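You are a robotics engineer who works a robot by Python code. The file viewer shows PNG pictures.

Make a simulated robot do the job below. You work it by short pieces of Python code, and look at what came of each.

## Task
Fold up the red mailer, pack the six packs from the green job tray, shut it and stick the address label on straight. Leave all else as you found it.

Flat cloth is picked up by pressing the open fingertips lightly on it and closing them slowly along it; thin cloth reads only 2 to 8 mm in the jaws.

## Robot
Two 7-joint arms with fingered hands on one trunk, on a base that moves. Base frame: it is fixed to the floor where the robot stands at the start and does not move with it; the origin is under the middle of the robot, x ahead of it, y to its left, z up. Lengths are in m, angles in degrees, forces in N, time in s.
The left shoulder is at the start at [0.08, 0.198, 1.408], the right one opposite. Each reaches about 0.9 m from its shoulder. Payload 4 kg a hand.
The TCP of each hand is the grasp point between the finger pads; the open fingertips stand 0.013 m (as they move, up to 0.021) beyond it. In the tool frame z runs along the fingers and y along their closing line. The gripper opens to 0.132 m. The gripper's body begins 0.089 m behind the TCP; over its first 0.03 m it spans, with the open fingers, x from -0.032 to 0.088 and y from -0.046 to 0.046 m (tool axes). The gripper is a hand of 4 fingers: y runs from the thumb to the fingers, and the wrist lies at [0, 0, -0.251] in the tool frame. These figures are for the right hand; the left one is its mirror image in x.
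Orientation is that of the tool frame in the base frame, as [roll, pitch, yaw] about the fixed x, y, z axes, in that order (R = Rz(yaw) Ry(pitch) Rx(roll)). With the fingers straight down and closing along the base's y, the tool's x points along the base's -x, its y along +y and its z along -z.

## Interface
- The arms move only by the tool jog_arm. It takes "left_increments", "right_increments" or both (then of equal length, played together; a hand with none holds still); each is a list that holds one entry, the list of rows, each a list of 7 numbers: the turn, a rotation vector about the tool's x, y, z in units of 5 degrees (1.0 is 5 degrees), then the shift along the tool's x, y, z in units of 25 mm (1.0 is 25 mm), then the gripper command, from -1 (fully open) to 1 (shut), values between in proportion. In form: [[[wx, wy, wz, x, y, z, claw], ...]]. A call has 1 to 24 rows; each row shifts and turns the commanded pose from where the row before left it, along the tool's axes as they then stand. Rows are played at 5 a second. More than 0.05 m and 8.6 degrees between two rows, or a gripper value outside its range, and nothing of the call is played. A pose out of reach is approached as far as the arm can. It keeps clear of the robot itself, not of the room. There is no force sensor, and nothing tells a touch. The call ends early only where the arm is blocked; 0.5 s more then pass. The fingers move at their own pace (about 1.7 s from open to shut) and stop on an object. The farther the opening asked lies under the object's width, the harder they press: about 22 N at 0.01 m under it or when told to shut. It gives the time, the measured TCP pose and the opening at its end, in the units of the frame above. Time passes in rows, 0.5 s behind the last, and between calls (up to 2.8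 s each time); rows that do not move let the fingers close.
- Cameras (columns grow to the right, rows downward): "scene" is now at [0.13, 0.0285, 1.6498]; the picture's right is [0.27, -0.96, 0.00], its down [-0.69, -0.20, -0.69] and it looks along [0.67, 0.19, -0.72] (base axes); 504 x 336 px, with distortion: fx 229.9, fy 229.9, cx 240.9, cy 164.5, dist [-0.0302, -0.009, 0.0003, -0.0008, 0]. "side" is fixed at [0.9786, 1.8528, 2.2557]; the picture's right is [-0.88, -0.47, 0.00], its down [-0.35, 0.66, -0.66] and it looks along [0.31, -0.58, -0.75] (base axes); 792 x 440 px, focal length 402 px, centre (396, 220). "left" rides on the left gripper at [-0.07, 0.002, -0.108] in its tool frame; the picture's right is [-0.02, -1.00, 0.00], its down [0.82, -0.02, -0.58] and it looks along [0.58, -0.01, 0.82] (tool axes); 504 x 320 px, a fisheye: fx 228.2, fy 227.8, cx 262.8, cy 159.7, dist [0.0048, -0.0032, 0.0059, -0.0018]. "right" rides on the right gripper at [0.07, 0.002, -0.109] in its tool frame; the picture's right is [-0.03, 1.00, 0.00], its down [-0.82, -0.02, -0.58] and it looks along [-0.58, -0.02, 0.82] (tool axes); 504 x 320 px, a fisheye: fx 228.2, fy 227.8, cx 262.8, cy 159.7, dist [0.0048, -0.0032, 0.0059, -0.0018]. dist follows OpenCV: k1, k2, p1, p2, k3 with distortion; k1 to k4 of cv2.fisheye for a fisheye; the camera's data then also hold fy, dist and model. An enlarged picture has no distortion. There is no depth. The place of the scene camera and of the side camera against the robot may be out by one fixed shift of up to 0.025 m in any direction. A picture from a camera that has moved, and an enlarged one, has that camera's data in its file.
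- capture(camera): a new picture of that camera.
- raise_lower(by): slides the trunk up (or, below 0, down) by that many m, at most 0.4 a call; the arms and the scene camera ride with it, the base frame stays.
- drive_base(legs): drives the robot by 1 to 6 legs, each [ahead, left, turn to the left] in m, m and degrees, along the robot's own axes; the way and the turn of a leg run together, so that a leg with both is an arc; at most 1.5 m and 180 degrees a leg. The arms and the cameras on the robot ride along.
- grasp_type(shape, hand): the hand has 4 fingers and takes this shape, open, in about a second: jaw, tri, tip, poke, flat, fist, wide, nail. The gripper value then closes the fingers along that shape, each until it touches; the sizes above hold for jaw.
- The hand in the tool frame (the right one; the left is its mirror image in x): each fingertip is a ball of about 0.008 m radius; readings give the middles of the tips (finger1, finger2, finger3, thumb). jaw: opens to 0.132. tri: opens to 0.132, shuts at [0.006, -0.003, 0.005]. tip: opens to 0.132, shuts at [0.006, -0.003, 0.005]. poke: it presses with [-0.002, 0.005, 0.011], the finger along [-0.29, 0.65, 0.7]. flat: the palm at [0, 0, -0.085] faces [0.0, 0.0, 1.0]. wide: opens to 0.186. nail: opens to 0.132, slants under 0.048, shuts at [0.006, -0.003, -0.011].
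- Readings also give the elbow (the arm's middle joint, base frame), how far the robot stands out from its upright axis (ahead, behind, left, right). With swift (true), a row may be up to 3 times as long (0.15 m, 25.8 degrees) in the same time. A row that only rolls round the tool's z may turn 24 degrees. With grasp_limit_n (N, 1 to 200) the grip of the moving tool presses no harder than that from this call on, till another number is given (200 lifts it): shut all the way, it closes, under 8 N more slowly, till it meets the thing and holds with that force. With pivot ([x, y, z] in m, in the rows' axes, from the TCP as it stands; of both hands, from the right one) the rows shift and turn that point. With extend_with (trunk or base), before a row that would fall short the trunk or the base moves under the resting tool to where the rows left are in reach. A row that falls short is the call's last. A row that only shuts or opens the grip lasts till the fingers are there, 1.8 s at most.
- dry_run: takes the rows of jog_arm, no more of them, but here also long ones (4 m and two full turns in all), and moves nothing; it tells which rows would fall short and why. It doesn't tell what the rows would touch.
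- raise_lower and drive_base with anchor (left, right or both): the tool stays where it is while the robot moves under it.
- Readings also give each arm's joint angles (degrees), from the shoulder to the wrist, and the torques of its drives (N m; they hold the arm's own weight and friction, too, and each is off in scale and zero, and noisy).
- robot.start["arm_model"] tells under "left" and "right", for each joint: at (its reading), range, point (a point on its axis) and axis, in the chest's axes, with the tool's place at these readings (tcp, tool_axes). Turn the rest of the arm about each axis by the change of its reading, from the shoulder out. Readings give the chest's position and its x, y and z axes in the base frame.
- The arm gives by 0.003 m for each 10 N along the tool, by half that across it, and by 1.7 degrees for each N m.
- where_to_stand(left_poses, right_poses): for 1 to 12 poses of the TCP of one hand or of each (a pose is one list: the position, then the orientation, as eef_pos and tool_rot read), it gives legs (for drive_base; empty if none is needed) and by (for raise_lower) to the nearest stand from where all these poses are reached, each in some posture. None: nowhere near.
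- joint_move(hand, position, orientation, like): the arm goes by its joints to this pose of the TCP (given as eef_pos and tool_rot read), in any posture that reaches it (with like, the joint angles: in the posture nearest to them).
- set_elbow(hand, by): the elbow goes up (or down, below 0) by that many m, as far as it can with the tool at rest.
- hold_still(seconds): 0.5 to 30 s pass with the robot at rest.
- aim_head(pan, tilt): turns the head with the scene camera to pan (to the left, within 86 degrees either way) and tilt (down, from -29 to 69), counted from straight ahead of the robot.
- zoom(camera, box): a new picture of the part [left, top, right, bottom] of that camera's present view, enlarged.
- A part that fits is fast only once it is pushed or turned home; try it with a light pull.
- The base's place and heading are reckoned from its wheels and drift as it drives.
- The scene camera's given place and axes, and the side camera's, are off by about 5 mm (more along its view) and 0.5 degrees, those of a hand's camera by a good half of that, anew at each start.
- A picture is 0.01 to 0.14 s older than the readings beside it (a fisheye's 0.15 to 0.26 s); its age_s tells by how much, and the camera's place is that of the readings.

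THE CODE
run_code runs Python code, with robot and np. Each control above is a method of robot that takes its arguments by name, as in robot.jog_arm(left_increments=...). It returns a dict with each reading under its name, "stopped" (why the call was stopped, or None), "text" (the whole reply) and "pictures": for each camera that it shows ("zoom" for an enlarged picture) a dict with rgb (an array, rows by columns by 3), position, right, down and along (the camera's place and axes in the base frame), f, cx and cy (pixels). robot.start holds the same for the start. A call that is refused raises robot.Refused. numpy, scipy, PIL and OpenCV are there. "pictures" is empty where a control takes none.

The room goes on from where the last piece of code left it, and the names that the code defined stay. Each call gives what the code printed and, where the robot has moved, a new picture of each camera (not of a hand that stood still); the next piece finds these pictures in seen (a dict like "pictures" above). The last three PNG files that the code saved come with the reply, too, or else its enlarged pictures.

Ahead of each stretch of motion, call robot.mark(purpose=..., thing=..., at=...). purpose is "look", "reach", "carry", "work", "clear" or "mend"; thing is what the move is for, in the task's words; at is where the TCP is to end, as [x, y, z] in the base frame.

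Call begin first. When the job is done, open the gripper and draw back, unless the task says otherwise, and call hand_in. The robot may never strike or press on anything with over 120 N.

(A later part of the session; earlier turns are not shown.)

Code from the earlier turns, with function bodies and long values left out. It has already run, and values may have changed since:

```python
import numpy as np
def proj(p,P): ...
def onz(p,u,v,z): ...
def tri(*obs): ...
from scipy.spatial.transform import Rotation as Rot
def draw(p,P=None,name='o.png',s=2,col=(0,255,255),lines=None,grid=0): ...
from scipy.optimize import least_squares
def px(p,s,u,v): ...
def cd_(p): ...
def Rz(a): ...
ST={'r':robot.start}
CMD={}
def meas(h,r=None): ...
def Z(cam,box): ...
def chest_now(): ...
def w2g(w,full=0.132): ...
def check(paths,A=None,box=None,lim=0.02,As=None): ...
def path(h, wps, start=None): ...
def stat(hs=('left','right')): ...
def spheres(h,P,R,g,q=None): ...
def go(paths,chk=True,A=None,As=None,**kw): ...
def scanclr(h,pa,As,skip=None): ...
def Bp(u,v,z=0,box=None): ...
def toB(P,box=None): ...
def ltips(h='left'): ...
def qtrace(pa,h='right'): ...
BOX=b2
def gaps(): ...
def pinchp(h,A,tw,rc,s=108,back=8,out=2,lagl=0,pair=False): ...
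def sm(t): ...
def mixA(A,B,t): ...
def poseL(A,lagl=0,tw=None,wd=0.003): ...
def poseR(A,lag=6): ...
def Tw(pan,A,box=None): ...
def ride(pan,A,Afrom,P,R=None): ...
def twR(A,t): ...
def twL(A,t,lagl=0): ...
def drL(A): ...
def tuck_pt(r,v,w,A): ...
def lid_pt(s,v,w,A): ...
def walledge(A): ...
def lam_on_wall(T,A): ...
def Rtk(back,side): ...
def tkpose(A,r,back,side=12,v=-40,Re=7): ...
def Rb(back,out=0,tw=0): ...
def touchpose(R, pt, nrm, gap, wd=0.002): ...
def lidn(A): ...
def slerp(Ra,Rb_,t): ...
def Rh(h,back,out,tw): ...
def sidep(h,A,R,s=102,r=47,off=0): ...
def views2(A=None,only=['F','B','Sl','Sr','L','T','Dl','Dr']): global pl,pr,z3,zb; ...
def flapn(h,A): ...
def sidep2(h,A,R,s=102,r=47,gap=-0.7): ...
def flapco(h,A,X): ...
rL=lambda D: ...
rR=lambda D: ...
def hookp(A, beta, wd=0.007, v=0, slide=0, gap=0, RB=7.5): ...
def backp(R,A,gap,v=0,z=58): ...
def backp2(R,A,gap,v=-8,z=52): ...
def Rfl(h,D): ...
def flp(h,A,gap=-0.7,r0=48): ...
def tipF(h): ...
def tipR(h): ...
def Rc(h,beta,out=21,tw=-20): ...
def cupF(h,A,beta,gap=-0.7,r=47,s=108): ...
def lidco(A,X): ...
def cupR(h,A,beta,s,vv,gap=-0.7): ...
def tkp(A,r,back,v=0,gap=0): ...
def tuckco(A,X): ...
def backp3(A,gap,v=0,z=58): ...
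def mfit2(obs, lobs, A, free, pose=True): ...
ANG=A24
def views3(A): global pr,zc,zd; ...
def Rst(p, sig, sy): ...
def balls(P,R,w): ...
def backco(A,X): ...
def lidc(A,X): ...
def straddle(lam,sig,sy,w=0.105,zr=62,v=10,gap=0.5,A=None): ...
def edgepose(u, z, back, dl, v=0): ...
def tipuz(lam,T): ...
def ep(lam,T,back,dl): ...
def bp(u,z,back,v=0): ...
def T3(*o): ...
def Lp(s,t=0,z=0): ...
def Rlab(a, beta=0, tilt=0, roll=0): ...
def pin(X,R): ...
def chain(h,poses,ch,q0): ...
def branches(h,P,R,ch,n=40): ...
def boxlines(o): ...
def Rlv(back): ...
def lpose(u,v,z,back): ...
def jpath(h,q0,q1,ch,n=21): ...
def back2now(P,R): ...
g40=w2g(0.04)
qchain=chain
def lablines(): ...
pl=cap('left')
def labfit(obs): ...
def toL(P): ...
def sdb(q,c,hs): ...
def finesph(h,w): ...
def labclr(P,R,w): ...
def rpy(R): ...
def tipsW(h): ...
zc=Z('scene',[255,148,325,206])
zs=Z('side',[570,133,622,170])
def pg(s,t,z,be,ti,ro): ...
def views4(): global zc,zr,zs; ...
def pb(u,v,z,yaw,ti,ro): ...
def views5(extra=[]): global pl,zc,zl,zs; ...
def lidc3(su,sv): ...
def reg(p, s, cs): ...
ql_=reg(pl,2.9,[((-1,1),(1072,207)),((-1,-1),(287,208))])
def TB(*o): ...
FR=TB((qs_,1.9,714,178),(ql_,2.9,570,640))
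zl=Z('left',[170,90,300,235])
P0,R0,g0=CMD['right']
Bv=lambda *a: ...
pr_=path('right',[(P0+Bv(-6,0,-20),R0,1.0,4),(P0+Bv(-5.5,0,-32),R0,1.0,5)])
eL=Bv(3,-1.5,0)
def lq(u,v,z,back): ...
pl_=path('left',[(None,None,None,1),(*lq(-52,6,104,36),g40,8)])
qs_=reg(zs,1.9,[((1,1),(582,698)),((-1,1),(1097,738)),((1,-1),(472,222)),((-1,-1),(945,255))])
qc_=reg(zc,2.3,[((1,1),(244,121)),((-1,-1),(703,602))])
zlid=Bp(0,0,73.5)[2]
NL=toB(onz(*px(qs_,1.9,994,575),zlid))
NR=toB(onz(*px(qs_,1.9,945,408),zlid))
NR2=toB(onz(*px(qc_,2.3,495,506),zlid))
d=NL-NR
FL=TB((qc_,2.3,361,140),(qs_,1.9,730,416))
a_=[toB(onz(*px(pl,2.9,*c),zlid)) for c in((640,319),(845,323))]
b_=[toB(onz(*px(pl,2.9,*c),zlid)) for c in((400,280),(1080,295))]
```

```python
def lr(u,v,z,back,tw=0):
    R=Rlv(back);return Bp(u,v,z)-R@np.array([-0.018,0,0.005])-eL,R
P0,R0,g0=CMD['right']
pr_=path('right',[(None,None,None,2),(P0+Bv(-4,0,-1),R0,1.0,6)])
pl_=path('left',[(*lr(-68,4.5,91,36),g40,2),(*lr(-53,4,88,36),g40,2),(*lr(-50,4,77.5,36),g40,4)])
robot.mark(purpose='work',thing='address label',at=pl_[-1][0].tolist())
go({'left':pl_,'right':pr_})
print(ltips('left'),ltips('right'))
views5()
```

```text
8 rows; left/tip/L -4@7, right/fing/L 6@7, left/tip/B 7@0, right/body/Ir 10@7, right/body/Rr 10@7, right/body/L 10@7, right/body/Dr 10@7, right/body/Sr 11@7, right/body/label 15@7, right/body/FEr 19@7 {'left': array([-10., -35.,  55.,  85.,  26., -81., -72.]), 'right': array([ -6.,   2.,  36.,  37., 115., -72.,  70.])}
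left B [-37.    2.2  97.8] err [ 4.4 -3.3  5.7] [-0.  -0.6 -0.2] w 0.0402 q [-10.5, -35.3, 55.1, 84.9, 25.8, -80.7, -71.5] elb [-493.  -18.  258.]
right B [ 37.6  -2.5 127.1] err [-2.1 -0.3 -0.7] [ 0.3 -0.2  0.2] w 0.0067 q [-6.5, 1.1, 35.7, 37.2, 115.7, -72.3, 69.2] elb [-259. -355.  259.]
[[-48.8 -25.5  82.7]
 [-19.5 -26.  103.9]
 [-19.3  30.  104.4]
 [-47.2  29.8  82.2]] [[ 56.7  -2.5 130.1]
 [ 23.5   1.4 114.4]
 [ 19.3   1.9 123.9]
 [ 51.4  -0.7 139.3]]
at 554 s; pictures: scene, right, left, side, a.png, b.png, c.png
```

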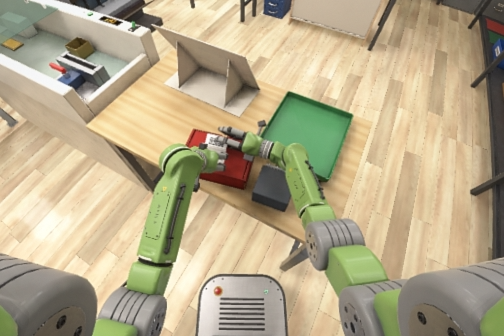

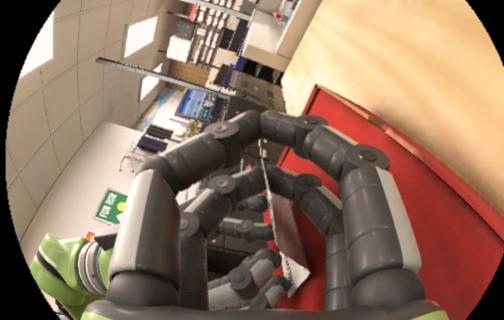

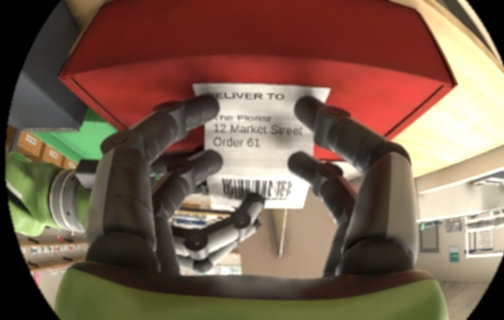

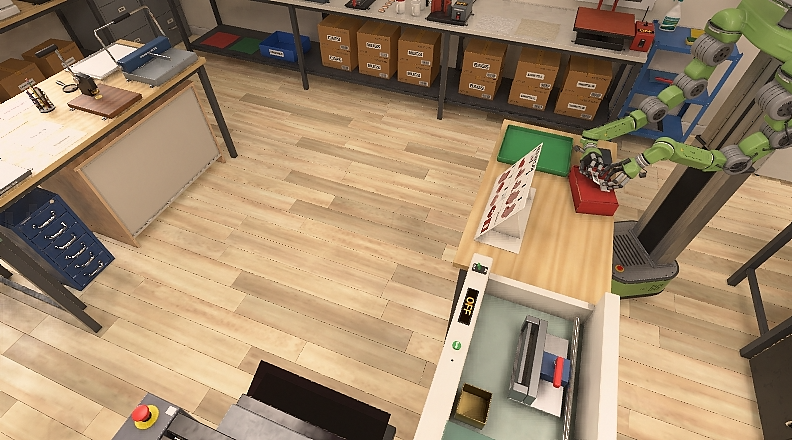

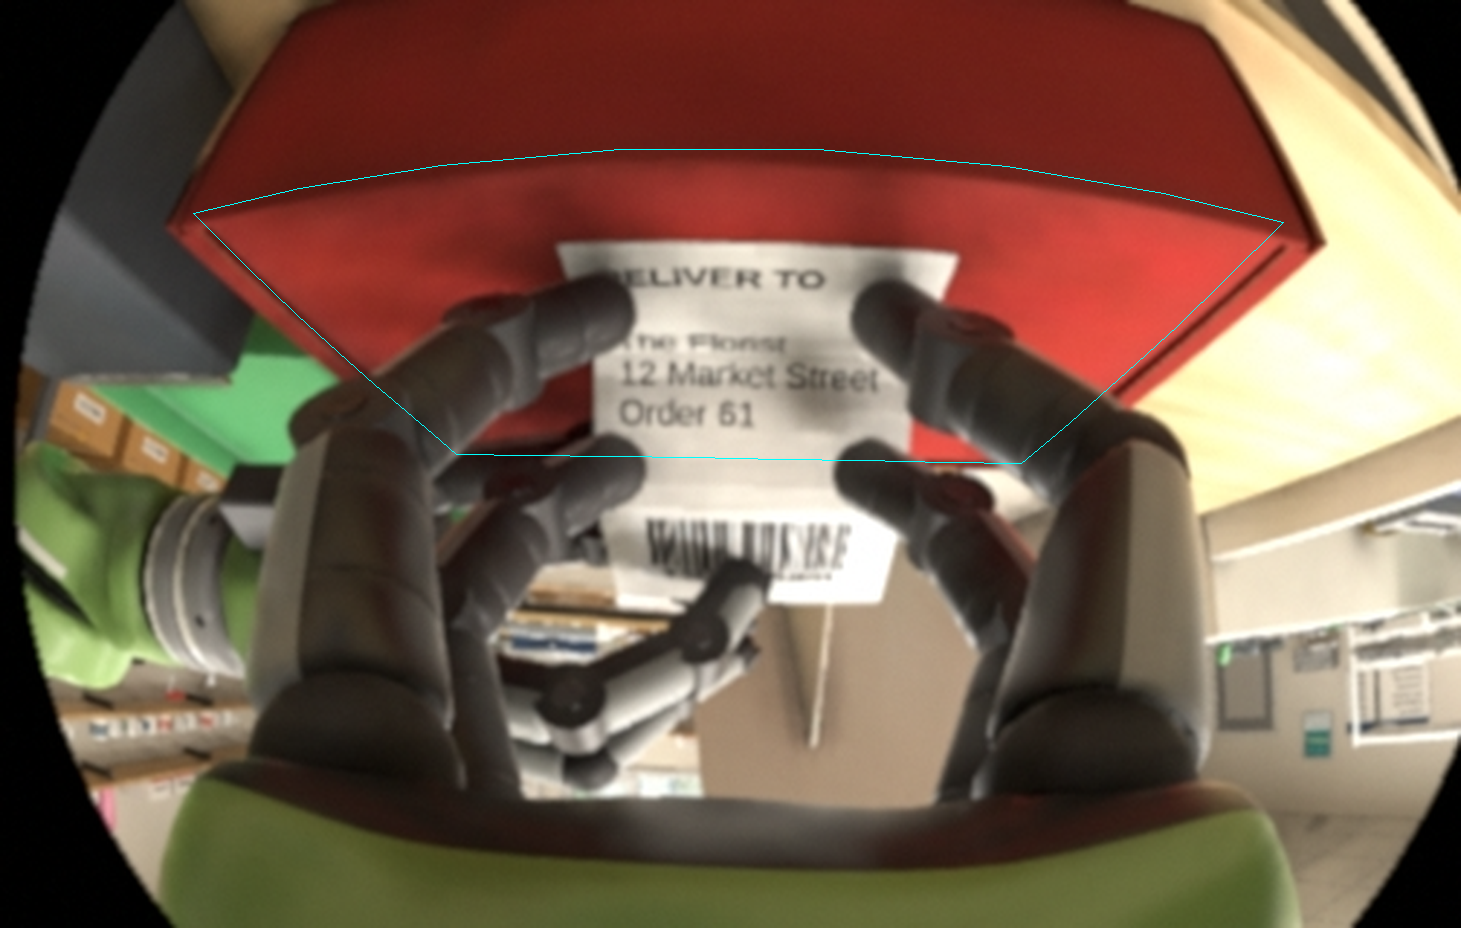

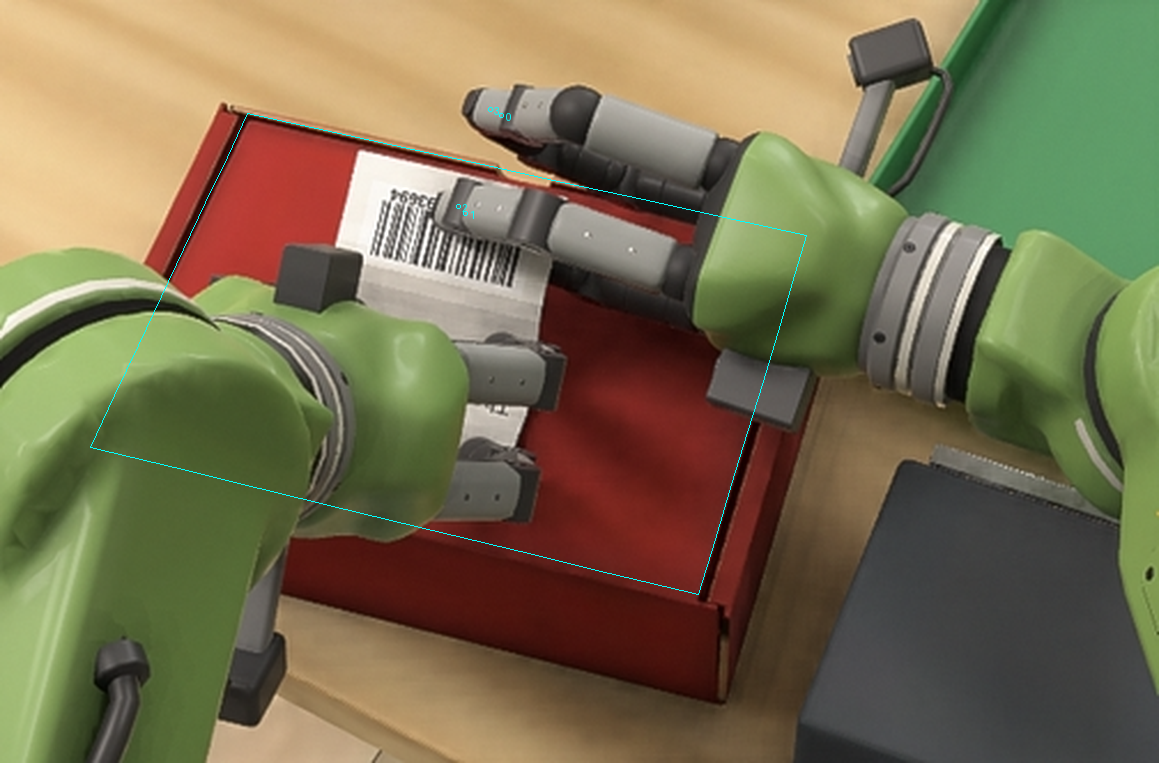

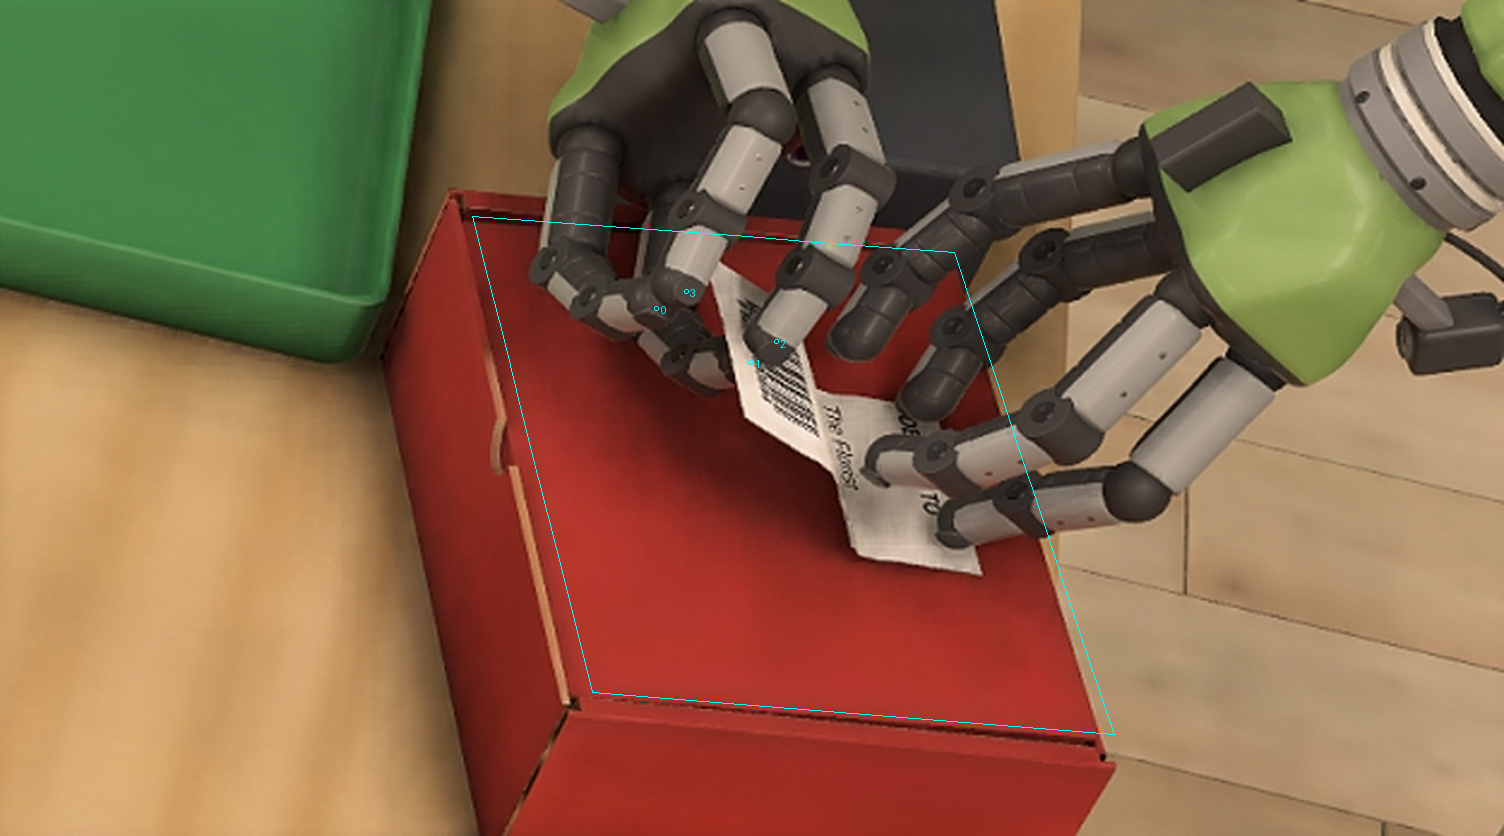

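```python
P0,R0,g0=CMD['right'];g14=w2g(0.014)
P1=P0-R0[:,1]*0.007+Bv(3,0,1)
pr_=path('right',[(P1,R0,g14,3),(P1+Bv(28,0,6),R0,g14,4),(P1+Bv(58,-20,20),R0,g14,4),(P1+Bv(62,-150,75),Rlab(BOX['a']-8,-6,16,14),g40,8)])
scanclr('right',pr_,[ANG]);qtrace(pr_)
robot.mark(purpose='clear',thing='address label',at=pr_[-1][0].tolist())
go({'right':pr_})
views5()
```

```text
0:L7 1:L8 2:L8 3:L10 4:L11 5:L13 6:L14 7:L17 8:L20 9:T25 10:L31 11:L37 12:T43 13:T49 14:Sr54 15:Sr63 16:Sr76 17:Sr88 18:Sr101
radius/q2 585/2 585/1 586/1 589/2 595/4 601/6 607/8 610/10 613/11 615/13 617/14 616/11 613/8 607/5 599/1 589/-3 577/-6 564/-10 550/-14
19 rows; right/fing/L 7@0, right/body/Rr 13@0, right/body/Ir 13@0, right/body/L 13@0, right/body/Dr 13@0, right/body/Sr 14@0, right/body/label 18@0 {'right': array([ 12., -14.,  61.,  46.,  98., -84., 109.])}
right B [  99.4 -153.2  212.3] err [-2.4 -1.8  2.1] [-0.2 -0.1 -0.1] w 0.0392 q [12.3, -15.2, 61.4, 47.9, 98.2, -84.9, 109.5] elb [-282. -397.  291.]
at 561 s; pictures: scene, right, side, a.png, b.png, c.png
```

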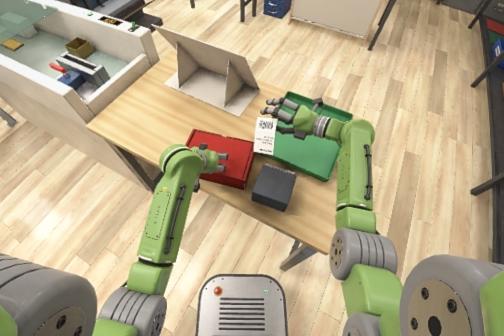

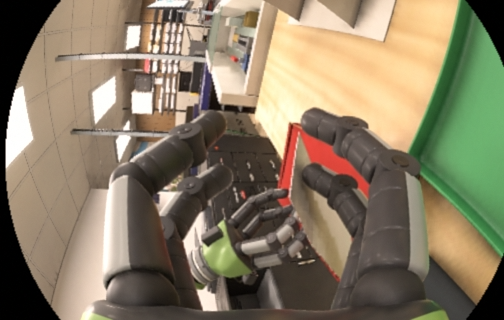

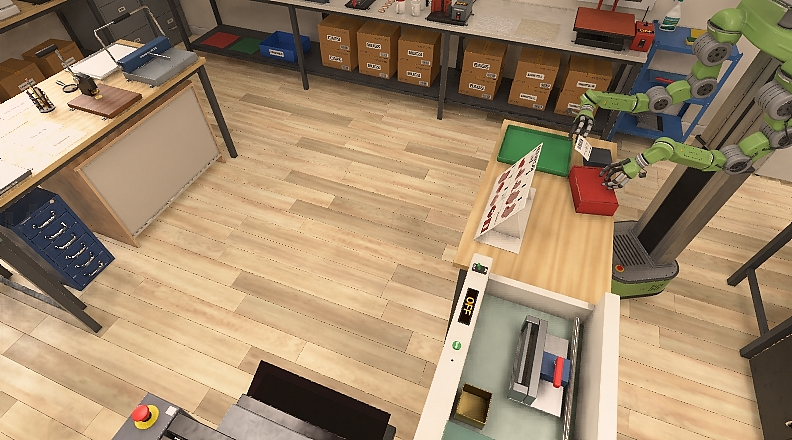

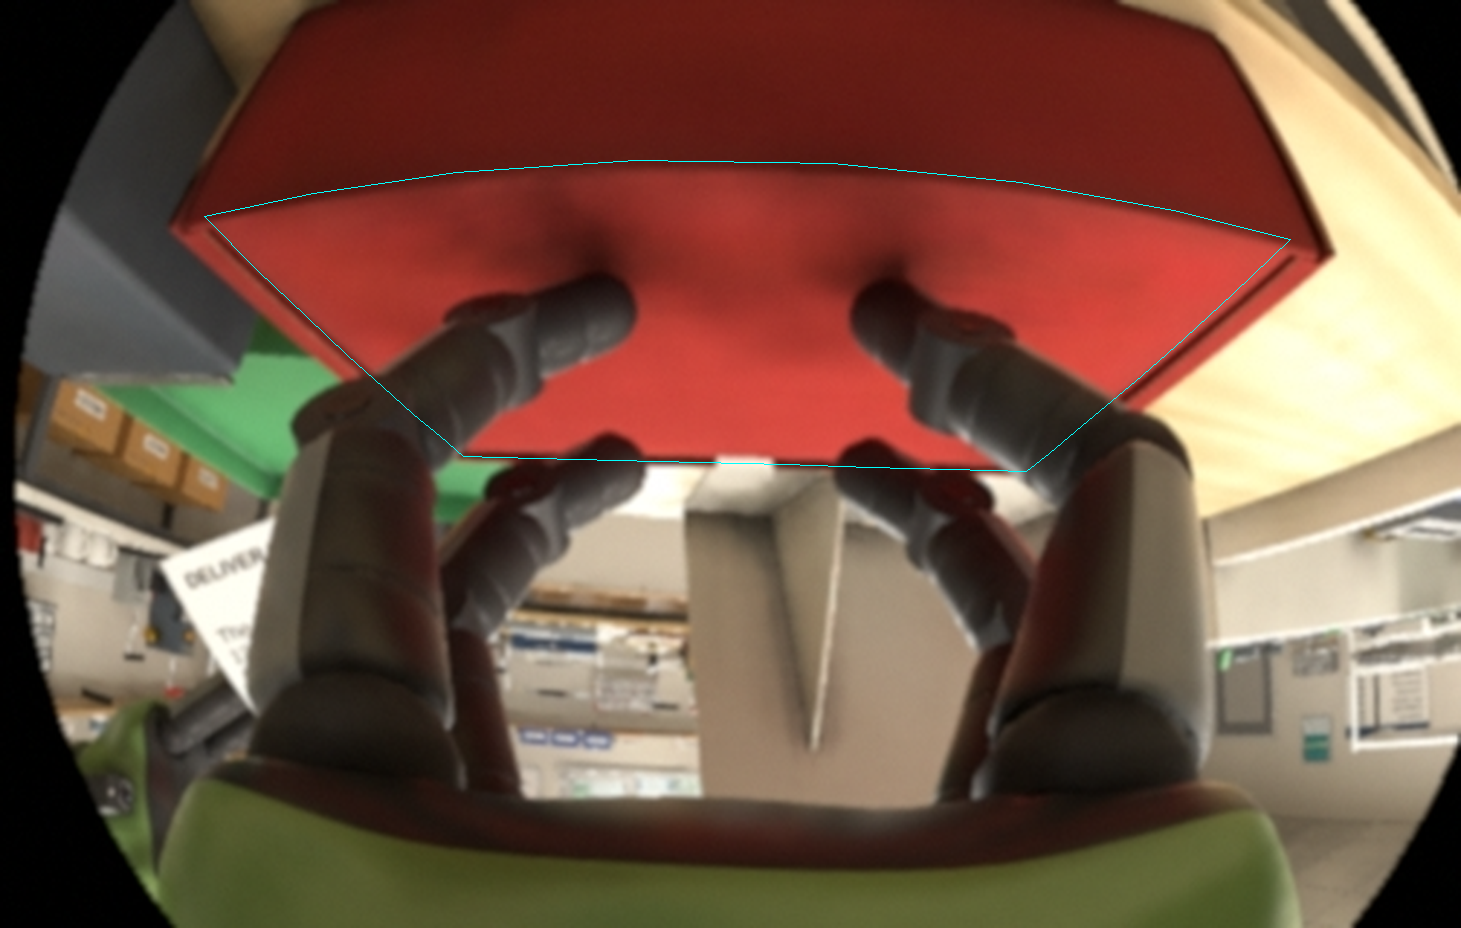

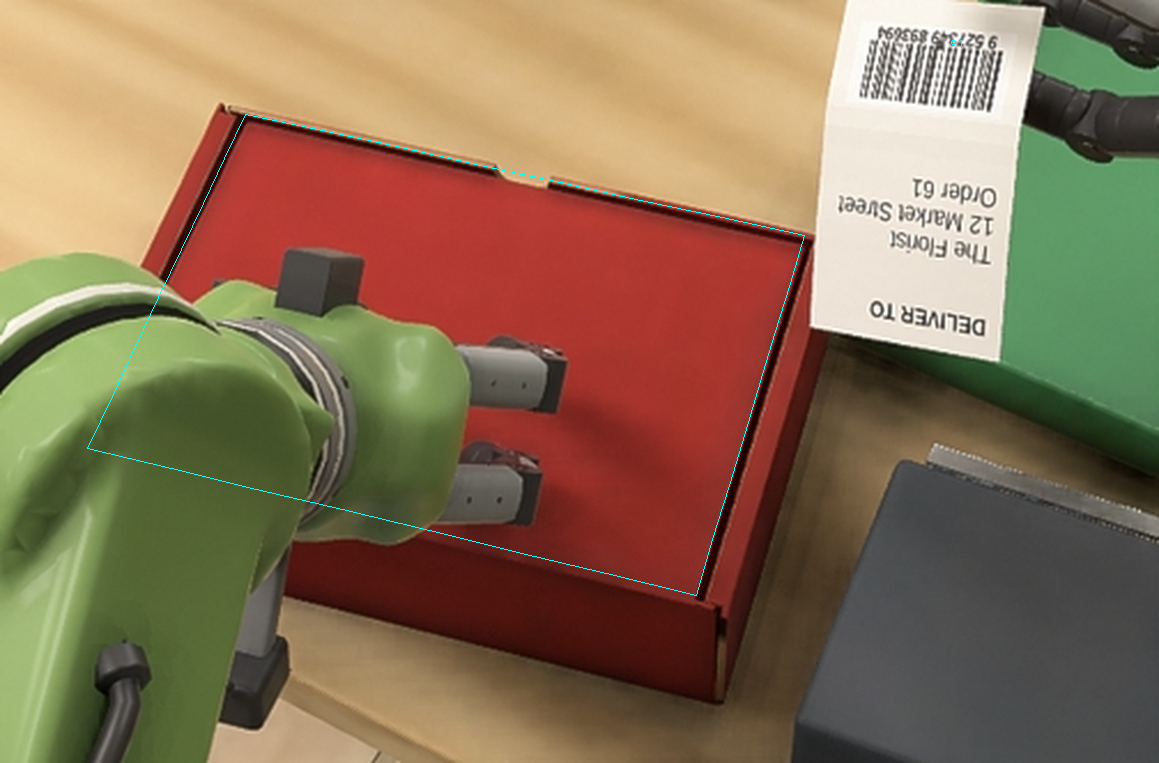

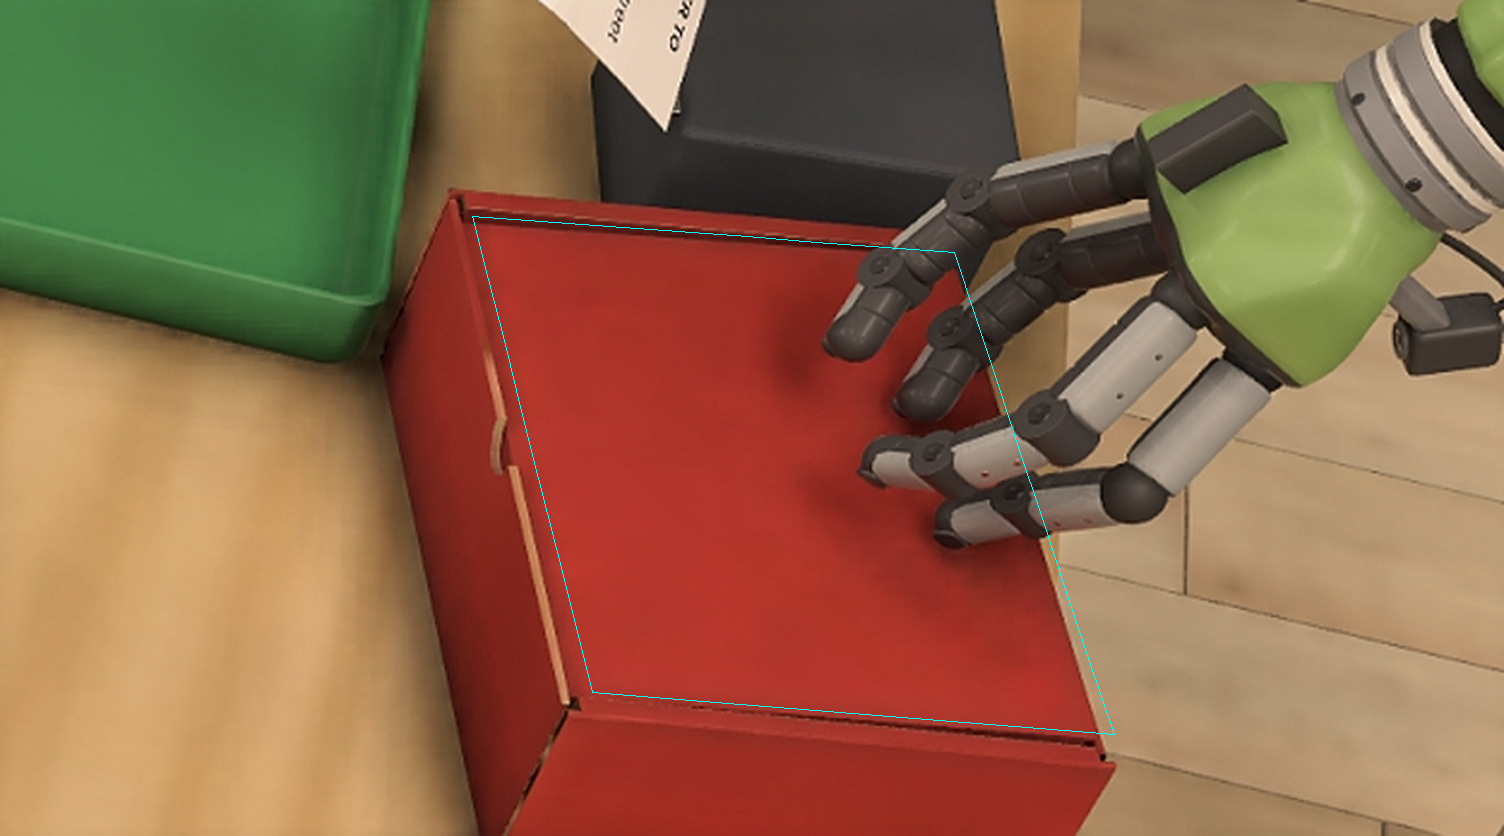

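```python
stat();print(ltips('left'),ltips('right'),ST['r']['right_fingertips'])
print(ST['r']['text'][:1500])
zr=Z('right',[250,130,370,300]);draw(zr,None,'a.png',1.8)
zc=Z('scene',[245,100,305,160]);draw(zc,None,'b.png',2.4)
zs=Z('side',[560,115,616,165]);draw(zs,None,'c.png',1.8)
```

```text
left B [-36.7   1.6  96. ] err [ 4.7 -3.9  3.9] [-0.3 -0.4 -0.2] w 0.0406 q [-10.4, -35.2, 55.0, 84.8, 26.2, -80.5, -71.6] elb [-493.  -18.  258.]
right B [  99.4 -153.2  212.3] err [-2.4 -1.8  2.1] [-0.2 -0.1 -0.1] w 0.0392 q [12.3, -15.2, 61.4, 47.9, 98.2, -84.9, 109.5] elb [-282. -397.  291.]
[[-48.5 -26.1  81.1]
 [-19.1 -26.5 102.2]
 [-19.   29.5 102.4]
 [-46.9  29.1  80.3]] [[ 122.9 -161.9  189.4]
 [  89.4 -153.4  177.8]
 [  79.1 -135.1  232.7]
 [ 112.7 -143.4  240.7]] [[0.0186, 0.028, 0.0046], [-0.0178, 0.0308, 0.0053], [-0.0185, -0.028, 0.0056], [0.017, -0.0274, 0.006]]
time: 561.0
left_eef_pos: [0.7553, 0.2468, 0.9801]
left_tool_rot: [179.6, -36.4, 21.1]
left_gripper_width: 0.0406
left_shape: jaw
left_fingertips: [[-0.0184, 0.0277, 0.0052], [0.0178, 0.0281, 0.0056], [0.0181, -0.0279, 0.0052], [-0.0175, -0.0276, 0.0064]]
left_joint angles: [-10.4, -35.2, 55.0, 84.8, 26.2, -80.5, -71.6]
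left_joint torques: [-0.36, 3.47, 6.89, 6.6, -0.69, -1.06, -0.33]
left_elbow: [0.3365, 0.0652, 1.1417]
right_eef_pos: [0.9379, 0.1511, 1.0964]
right_tool_rot: [-104.7, -14.1, 6.8]
right_gripper_width: 0.0392
right_shape: jaw
right_fingertips: [[0.0186, 0.028, 0.0046], [-0.0178, 0.0308, 0.0053], [-0.0185, -0.028, 0.0056], [0.017, -0.0274, 0.006]]
right_joint angles: [12.3, -15.2, 61.4, 47.9, 98.2, -84.9, 109.5]
right_joint torques: [1.15, 8.44, 12.48, 6.04, 0.97, 0.53, 0.24]
right_elbow: [0.6694, -0.2127, 1.1751]
right joints allow a turn about the tool's z of: [70.0, -290.0]
trunk travel left (down, up): [-0.834, 0.006]
robot x, y, heading: [0.3957, -0.1368, 35.6]
stands out: [0.645, 0.275, 0.276, 0.339]
chest position: [0.3964, -0.1403, 1.425]
chest axes: [[0.8123, 0.5832, -0.0005], [-0.5832, 0.8123, 0.001], [0.001, -0.0005, 1.0]]
head pan, tilt: [0.1, 60.0]
at 561 s; pictures: a.png, b.png, c.png
```

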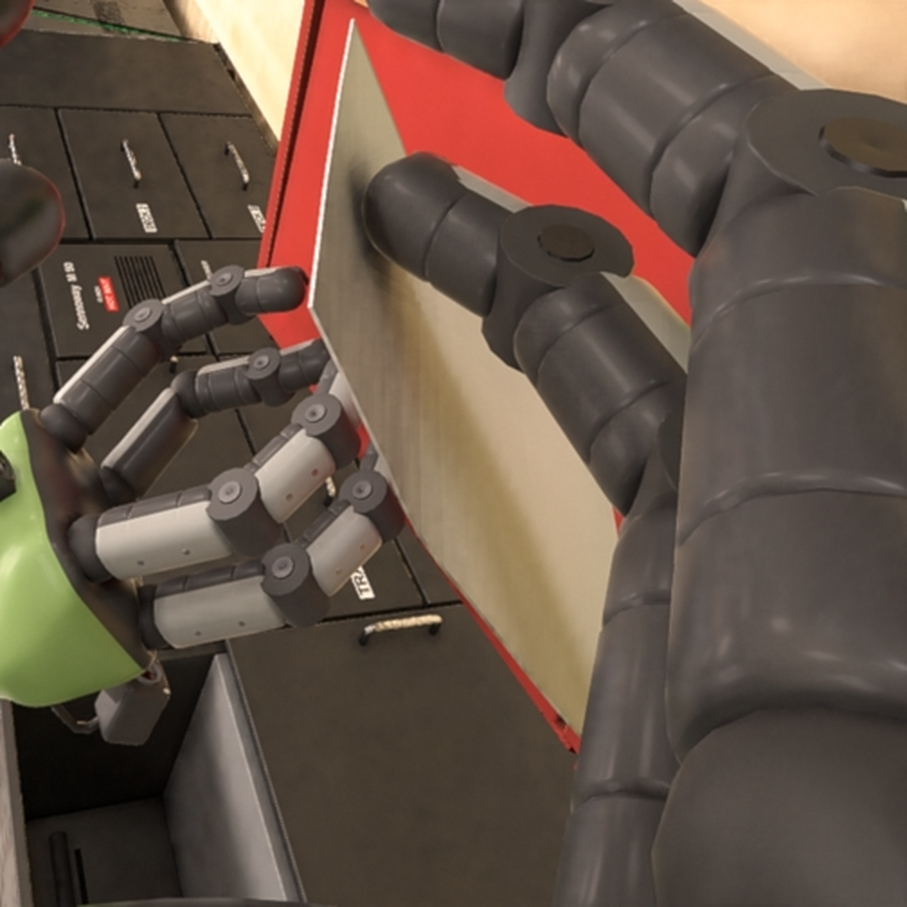

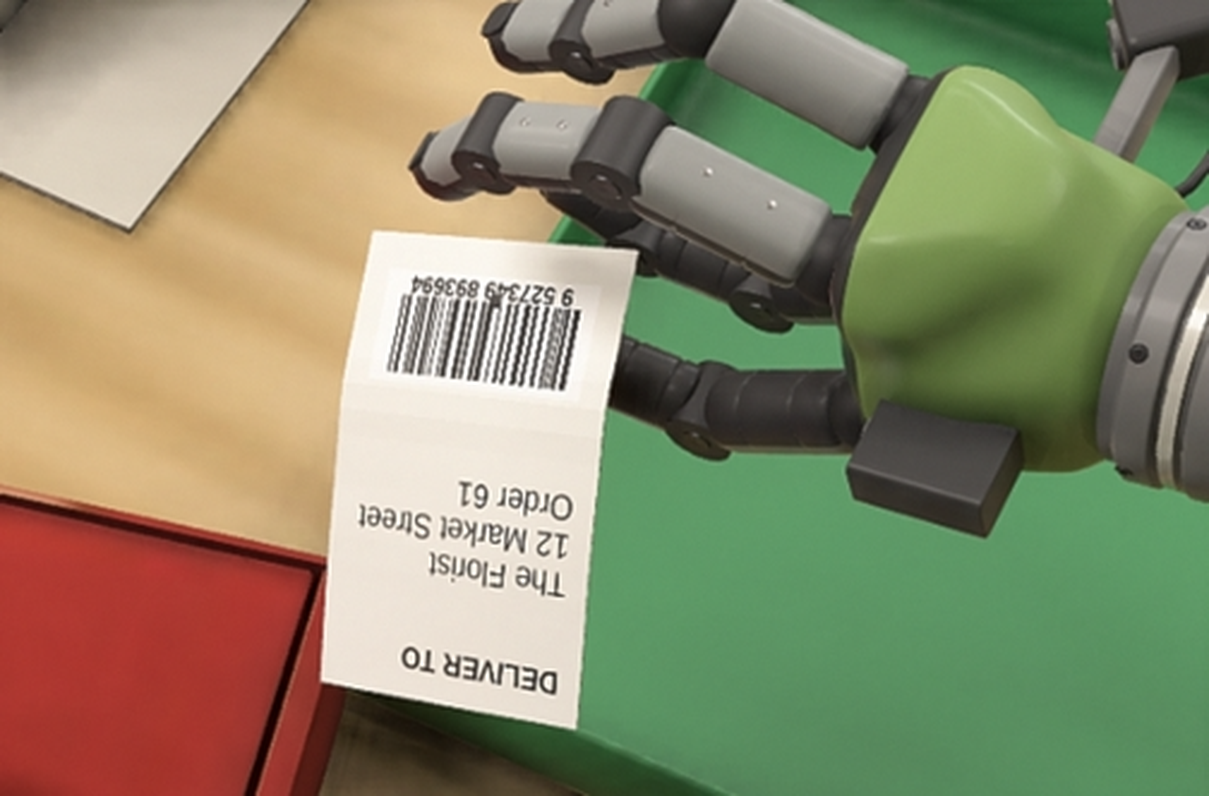

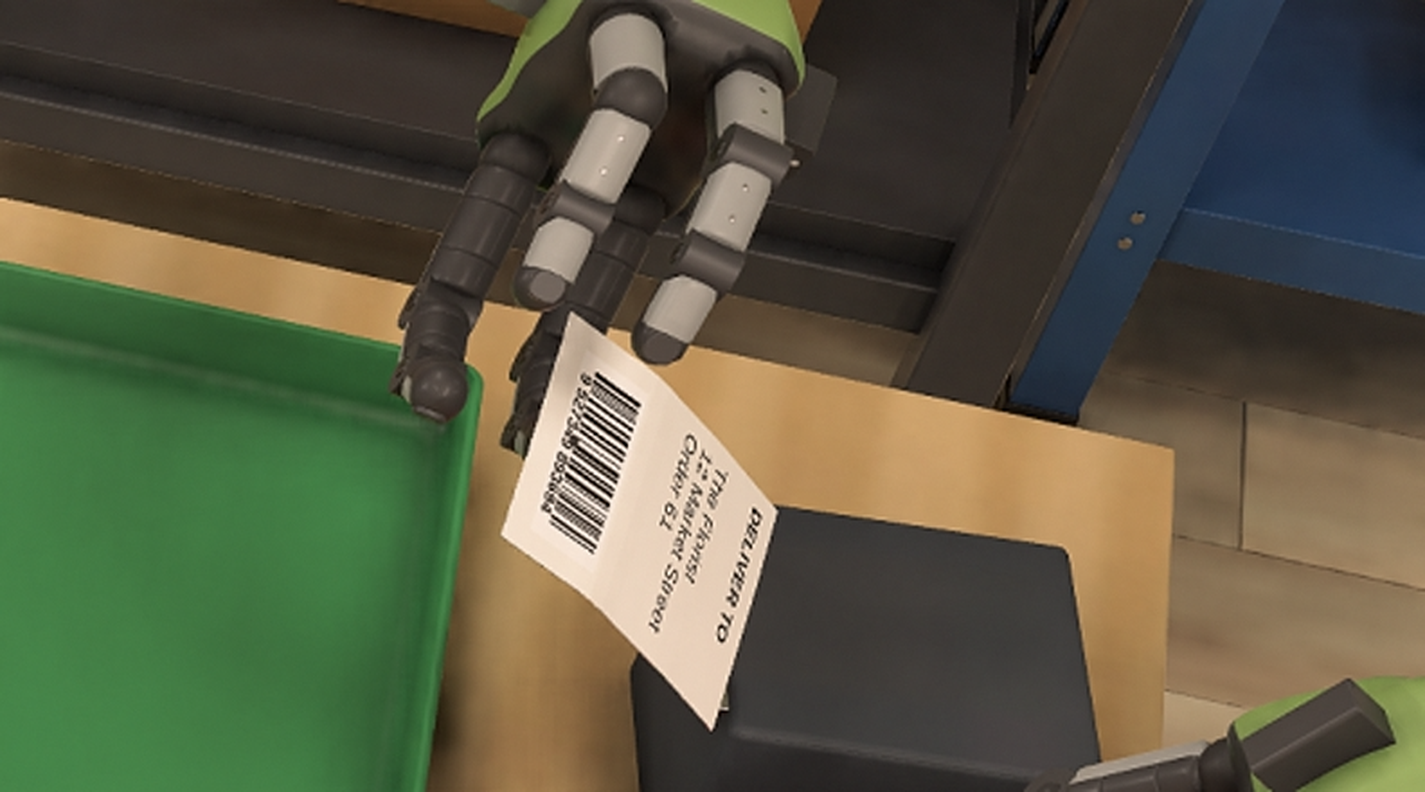

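```python
def apply_reg(p,p0,q0):
    q=cd_(p);M0=np.c_[p0['right'],p0['down'],p0['along']];M1=np.c_[q0['right'],q0['down'],q0['along']];R=M1@M0.T
    q['position']=np.array(p['position'])+np.array(q0['position'])-np.array(p0['position'])
    for k in('right','down','along'):q[k]=R@np.array(p[k])
    return q
zs_b=Z('side',[560,152,628,210]);zc_b=Z('scene',[185,118,275,196])
qs_=reg(zs_b,1.9,[((1,1),(582,698)),((-1,1),(1097,738)),((1,-1),(472,222)),((-1,-1),(945,255))])
qc_=reg(zc_b,2.3,[((1,1),(242,121)),((-1,-1),(701,602)),((1,-1),(803,244))])
a_=apply_reg(zs,zs_b,qs_);b_=apply_reg(zc,zc_b,qc_)
FL=TB((b_,2.4,373,231),(a_,1.8,502,533));FR=TB((b_,2.4,637,252),(a_,1.8,569,313));NL=TB((b_,2.4,321,683),(a_,1.8,712,731));NR=TB((b_,2.4,576,729),(a_,1.8,778,510))
HL=TB((b_,2.4,341,391),(a_,1.8,597,602))
P,R=meas('right');Rb_=Rz(BOX['a']).T@R
ey=(FL-FR)+(NL-NR);ey/=np.linalg.norm(ey);ex=FL-HL;ex-=ey*(ex@ey);print(np.linalg.norm(ex));ex/=np.linalg.norm(ex)
print('width axis in box',np.round(ey,3),'tool',np.round(ey@Rb_,3),'len axis tool',np.round(ex@Rb_,3))
print('front mid in tool',np.round(((FL+FR)/2-toB(P))@Rb_,1))
R1=Rz(BOX['a']).T@Rlab(BOX['a'],-6,6,24);print('before: width axis in tool',np.round(np.array([0,1,0])@R1,3))
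draw(zc,None,'a.png',1.0)
```

```text
reg [-3.   3.5 11.9  0.1  0.2  0.2] [ 0.3 -1.   1.2  0.6 -1.7 -0.8  0.2  1.1]
reg [-0.5  4.7  0.3 -0.  -0.2 -0.3] [ 0.3  0.3 -0.9  0.2  0.5 -0.6]
[ 106.6 -115.2  178.8] [1.5 1.5]
[  87.5 -180.6  210.4] [1.3 1.3]
[  20.2 -125.2  104.7] [0.6 0.6]
[   0.8 -190.9  138.2] [0.6 0.6]
[  72.5 -115.7  156.6] [0.9 0.9]
40.71554097847886
width axis in box [ 0.255  0.866 -0.43 ] tool [-0.072  0.183  0.981] len axis tool [ 0.917 -0.374  0.137]
front mid in tool [-7.8 14.6  8.6]
before: width axis in tool [-0.105 -0.104  0.989]
at 561 s; pictures: a.png
```

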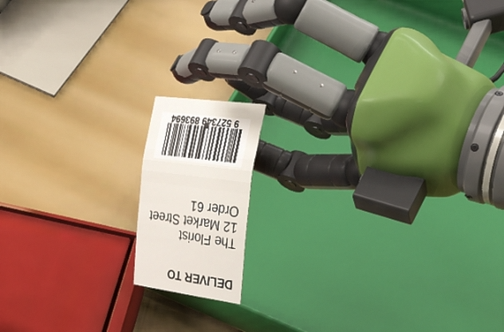

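```python
def lf(u,v,z,back):
    R=Rlv(back);return Bp(u,v,z)-R@np.array([0.018,0,0.005])-eL,R
P0,R0,g0=CMD['right'];PH=pb(30,5,74+88,0,6,24)
pr_=path('right',[(P0+R0[:,1]*0.012+Bv(-3,8,2),R0,1.0,5),(*pb(55,-70,74+108,-3,9,20),1.0,5),(*PH,1.0,6)])
P0,R0,g0=CMD['left']
pl_=path('left',[(P0+Bv(-2,0,20),R0,g40,3),(*lf(-52,4,125,3),g40,9)])
check({'left':pl_,'right':pr_});qtrace(pl_,'left');scanclr('left',pl_,[ANG])
for u in(-27,10,45):print(qchain('left',[lf(u,4,80,0)],chest_now(),ST['r']['left_joint angles']))
X,rr,nm=spheres('left',*lf(-27,4,81,0),g40);Y,r2,n2=spheres('right',*pb(22,5,74+44,0,6,24),1.0);print((np.linalg.norm(X[:,None]-Y[None],axis=2)-rr[:,None]-r2[None]).min())
```

```text
16 rows; left/tip/L 3@0 {'left': array([ -11.,  -21.,   76.,   53.,   50., -134.,  -44.]), 'right': array([ -6.,  -2.,  43.,  41., 111., -72.,  77.])}
radius/q2 445/-36 444/-36 443/-36 442/-35 440/-33 438/-32 435/-30 431/-28 428/-26 423/-24 419/-22 413/-21
0:L3 1:L11 2:L16 3:L19 4:L23 5:L27 6:L30 7:L33 8:L36 9:B38 10:B40 11:B43
[([-11, -9, 65, 46, 45, -127, -48], 0)]
[([-11, 2, 59, 39, 43, -124, -50], 0)]
[([-12, 12, 51, 33, 41, -119, -52], 0)]
0.010448663239678887
at 561 s; pictures: none, as the robot has not moved
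```

```python
robot.mark(purpose='mend',thing='address label',at=PH[0].tolist())
go({'left':pl_,'right':pr_},chk=False)
print(ltips('left'),ltips('right'),ST['r']['right_fingertips'])
views5()
```

```text
left B [-68.7   5.9 127.5] err [ 4.5  0.4 -1.6] [ 0.1 -0.2 -0.2] w 0.0407 q [-11.5, -20.8, 76.1, 53.2, 49.1, -133.1, -44.2] elb [-385.  -14.  316.]
right B [ 44.2  -1.9 170.9] err [-0.9  0.2  0.1] [ 0.1 -0.1  0. ] w 0.0139 q [-6.4, -4.0, 43.4, 42.2, 111.1, -71.5, 77.8] elb [-268. -355.  267.]
[[-86.9 -21.8 121.2]
 [-50.7 -22.3 122.9]
 [-50.2  33.7 123.4]
 [-85.7  33.5 120.2]] [[ 61.5  -5.1 175.5]
 [ 30.3   0.  157.5]
 [ 26.3   0.4 167.2]
 [ 57.6  -2.2 185.4]] [[0.0179, 0.003, -0.001], [-0.0183, 0.0065, 0.0007], [-0.018, -0.0039, 0.0001], [0.0181, -0.0079, 0.0009]]
at 570 s; pictures: scene, right, left, side, a.png, b.png, c.png
```

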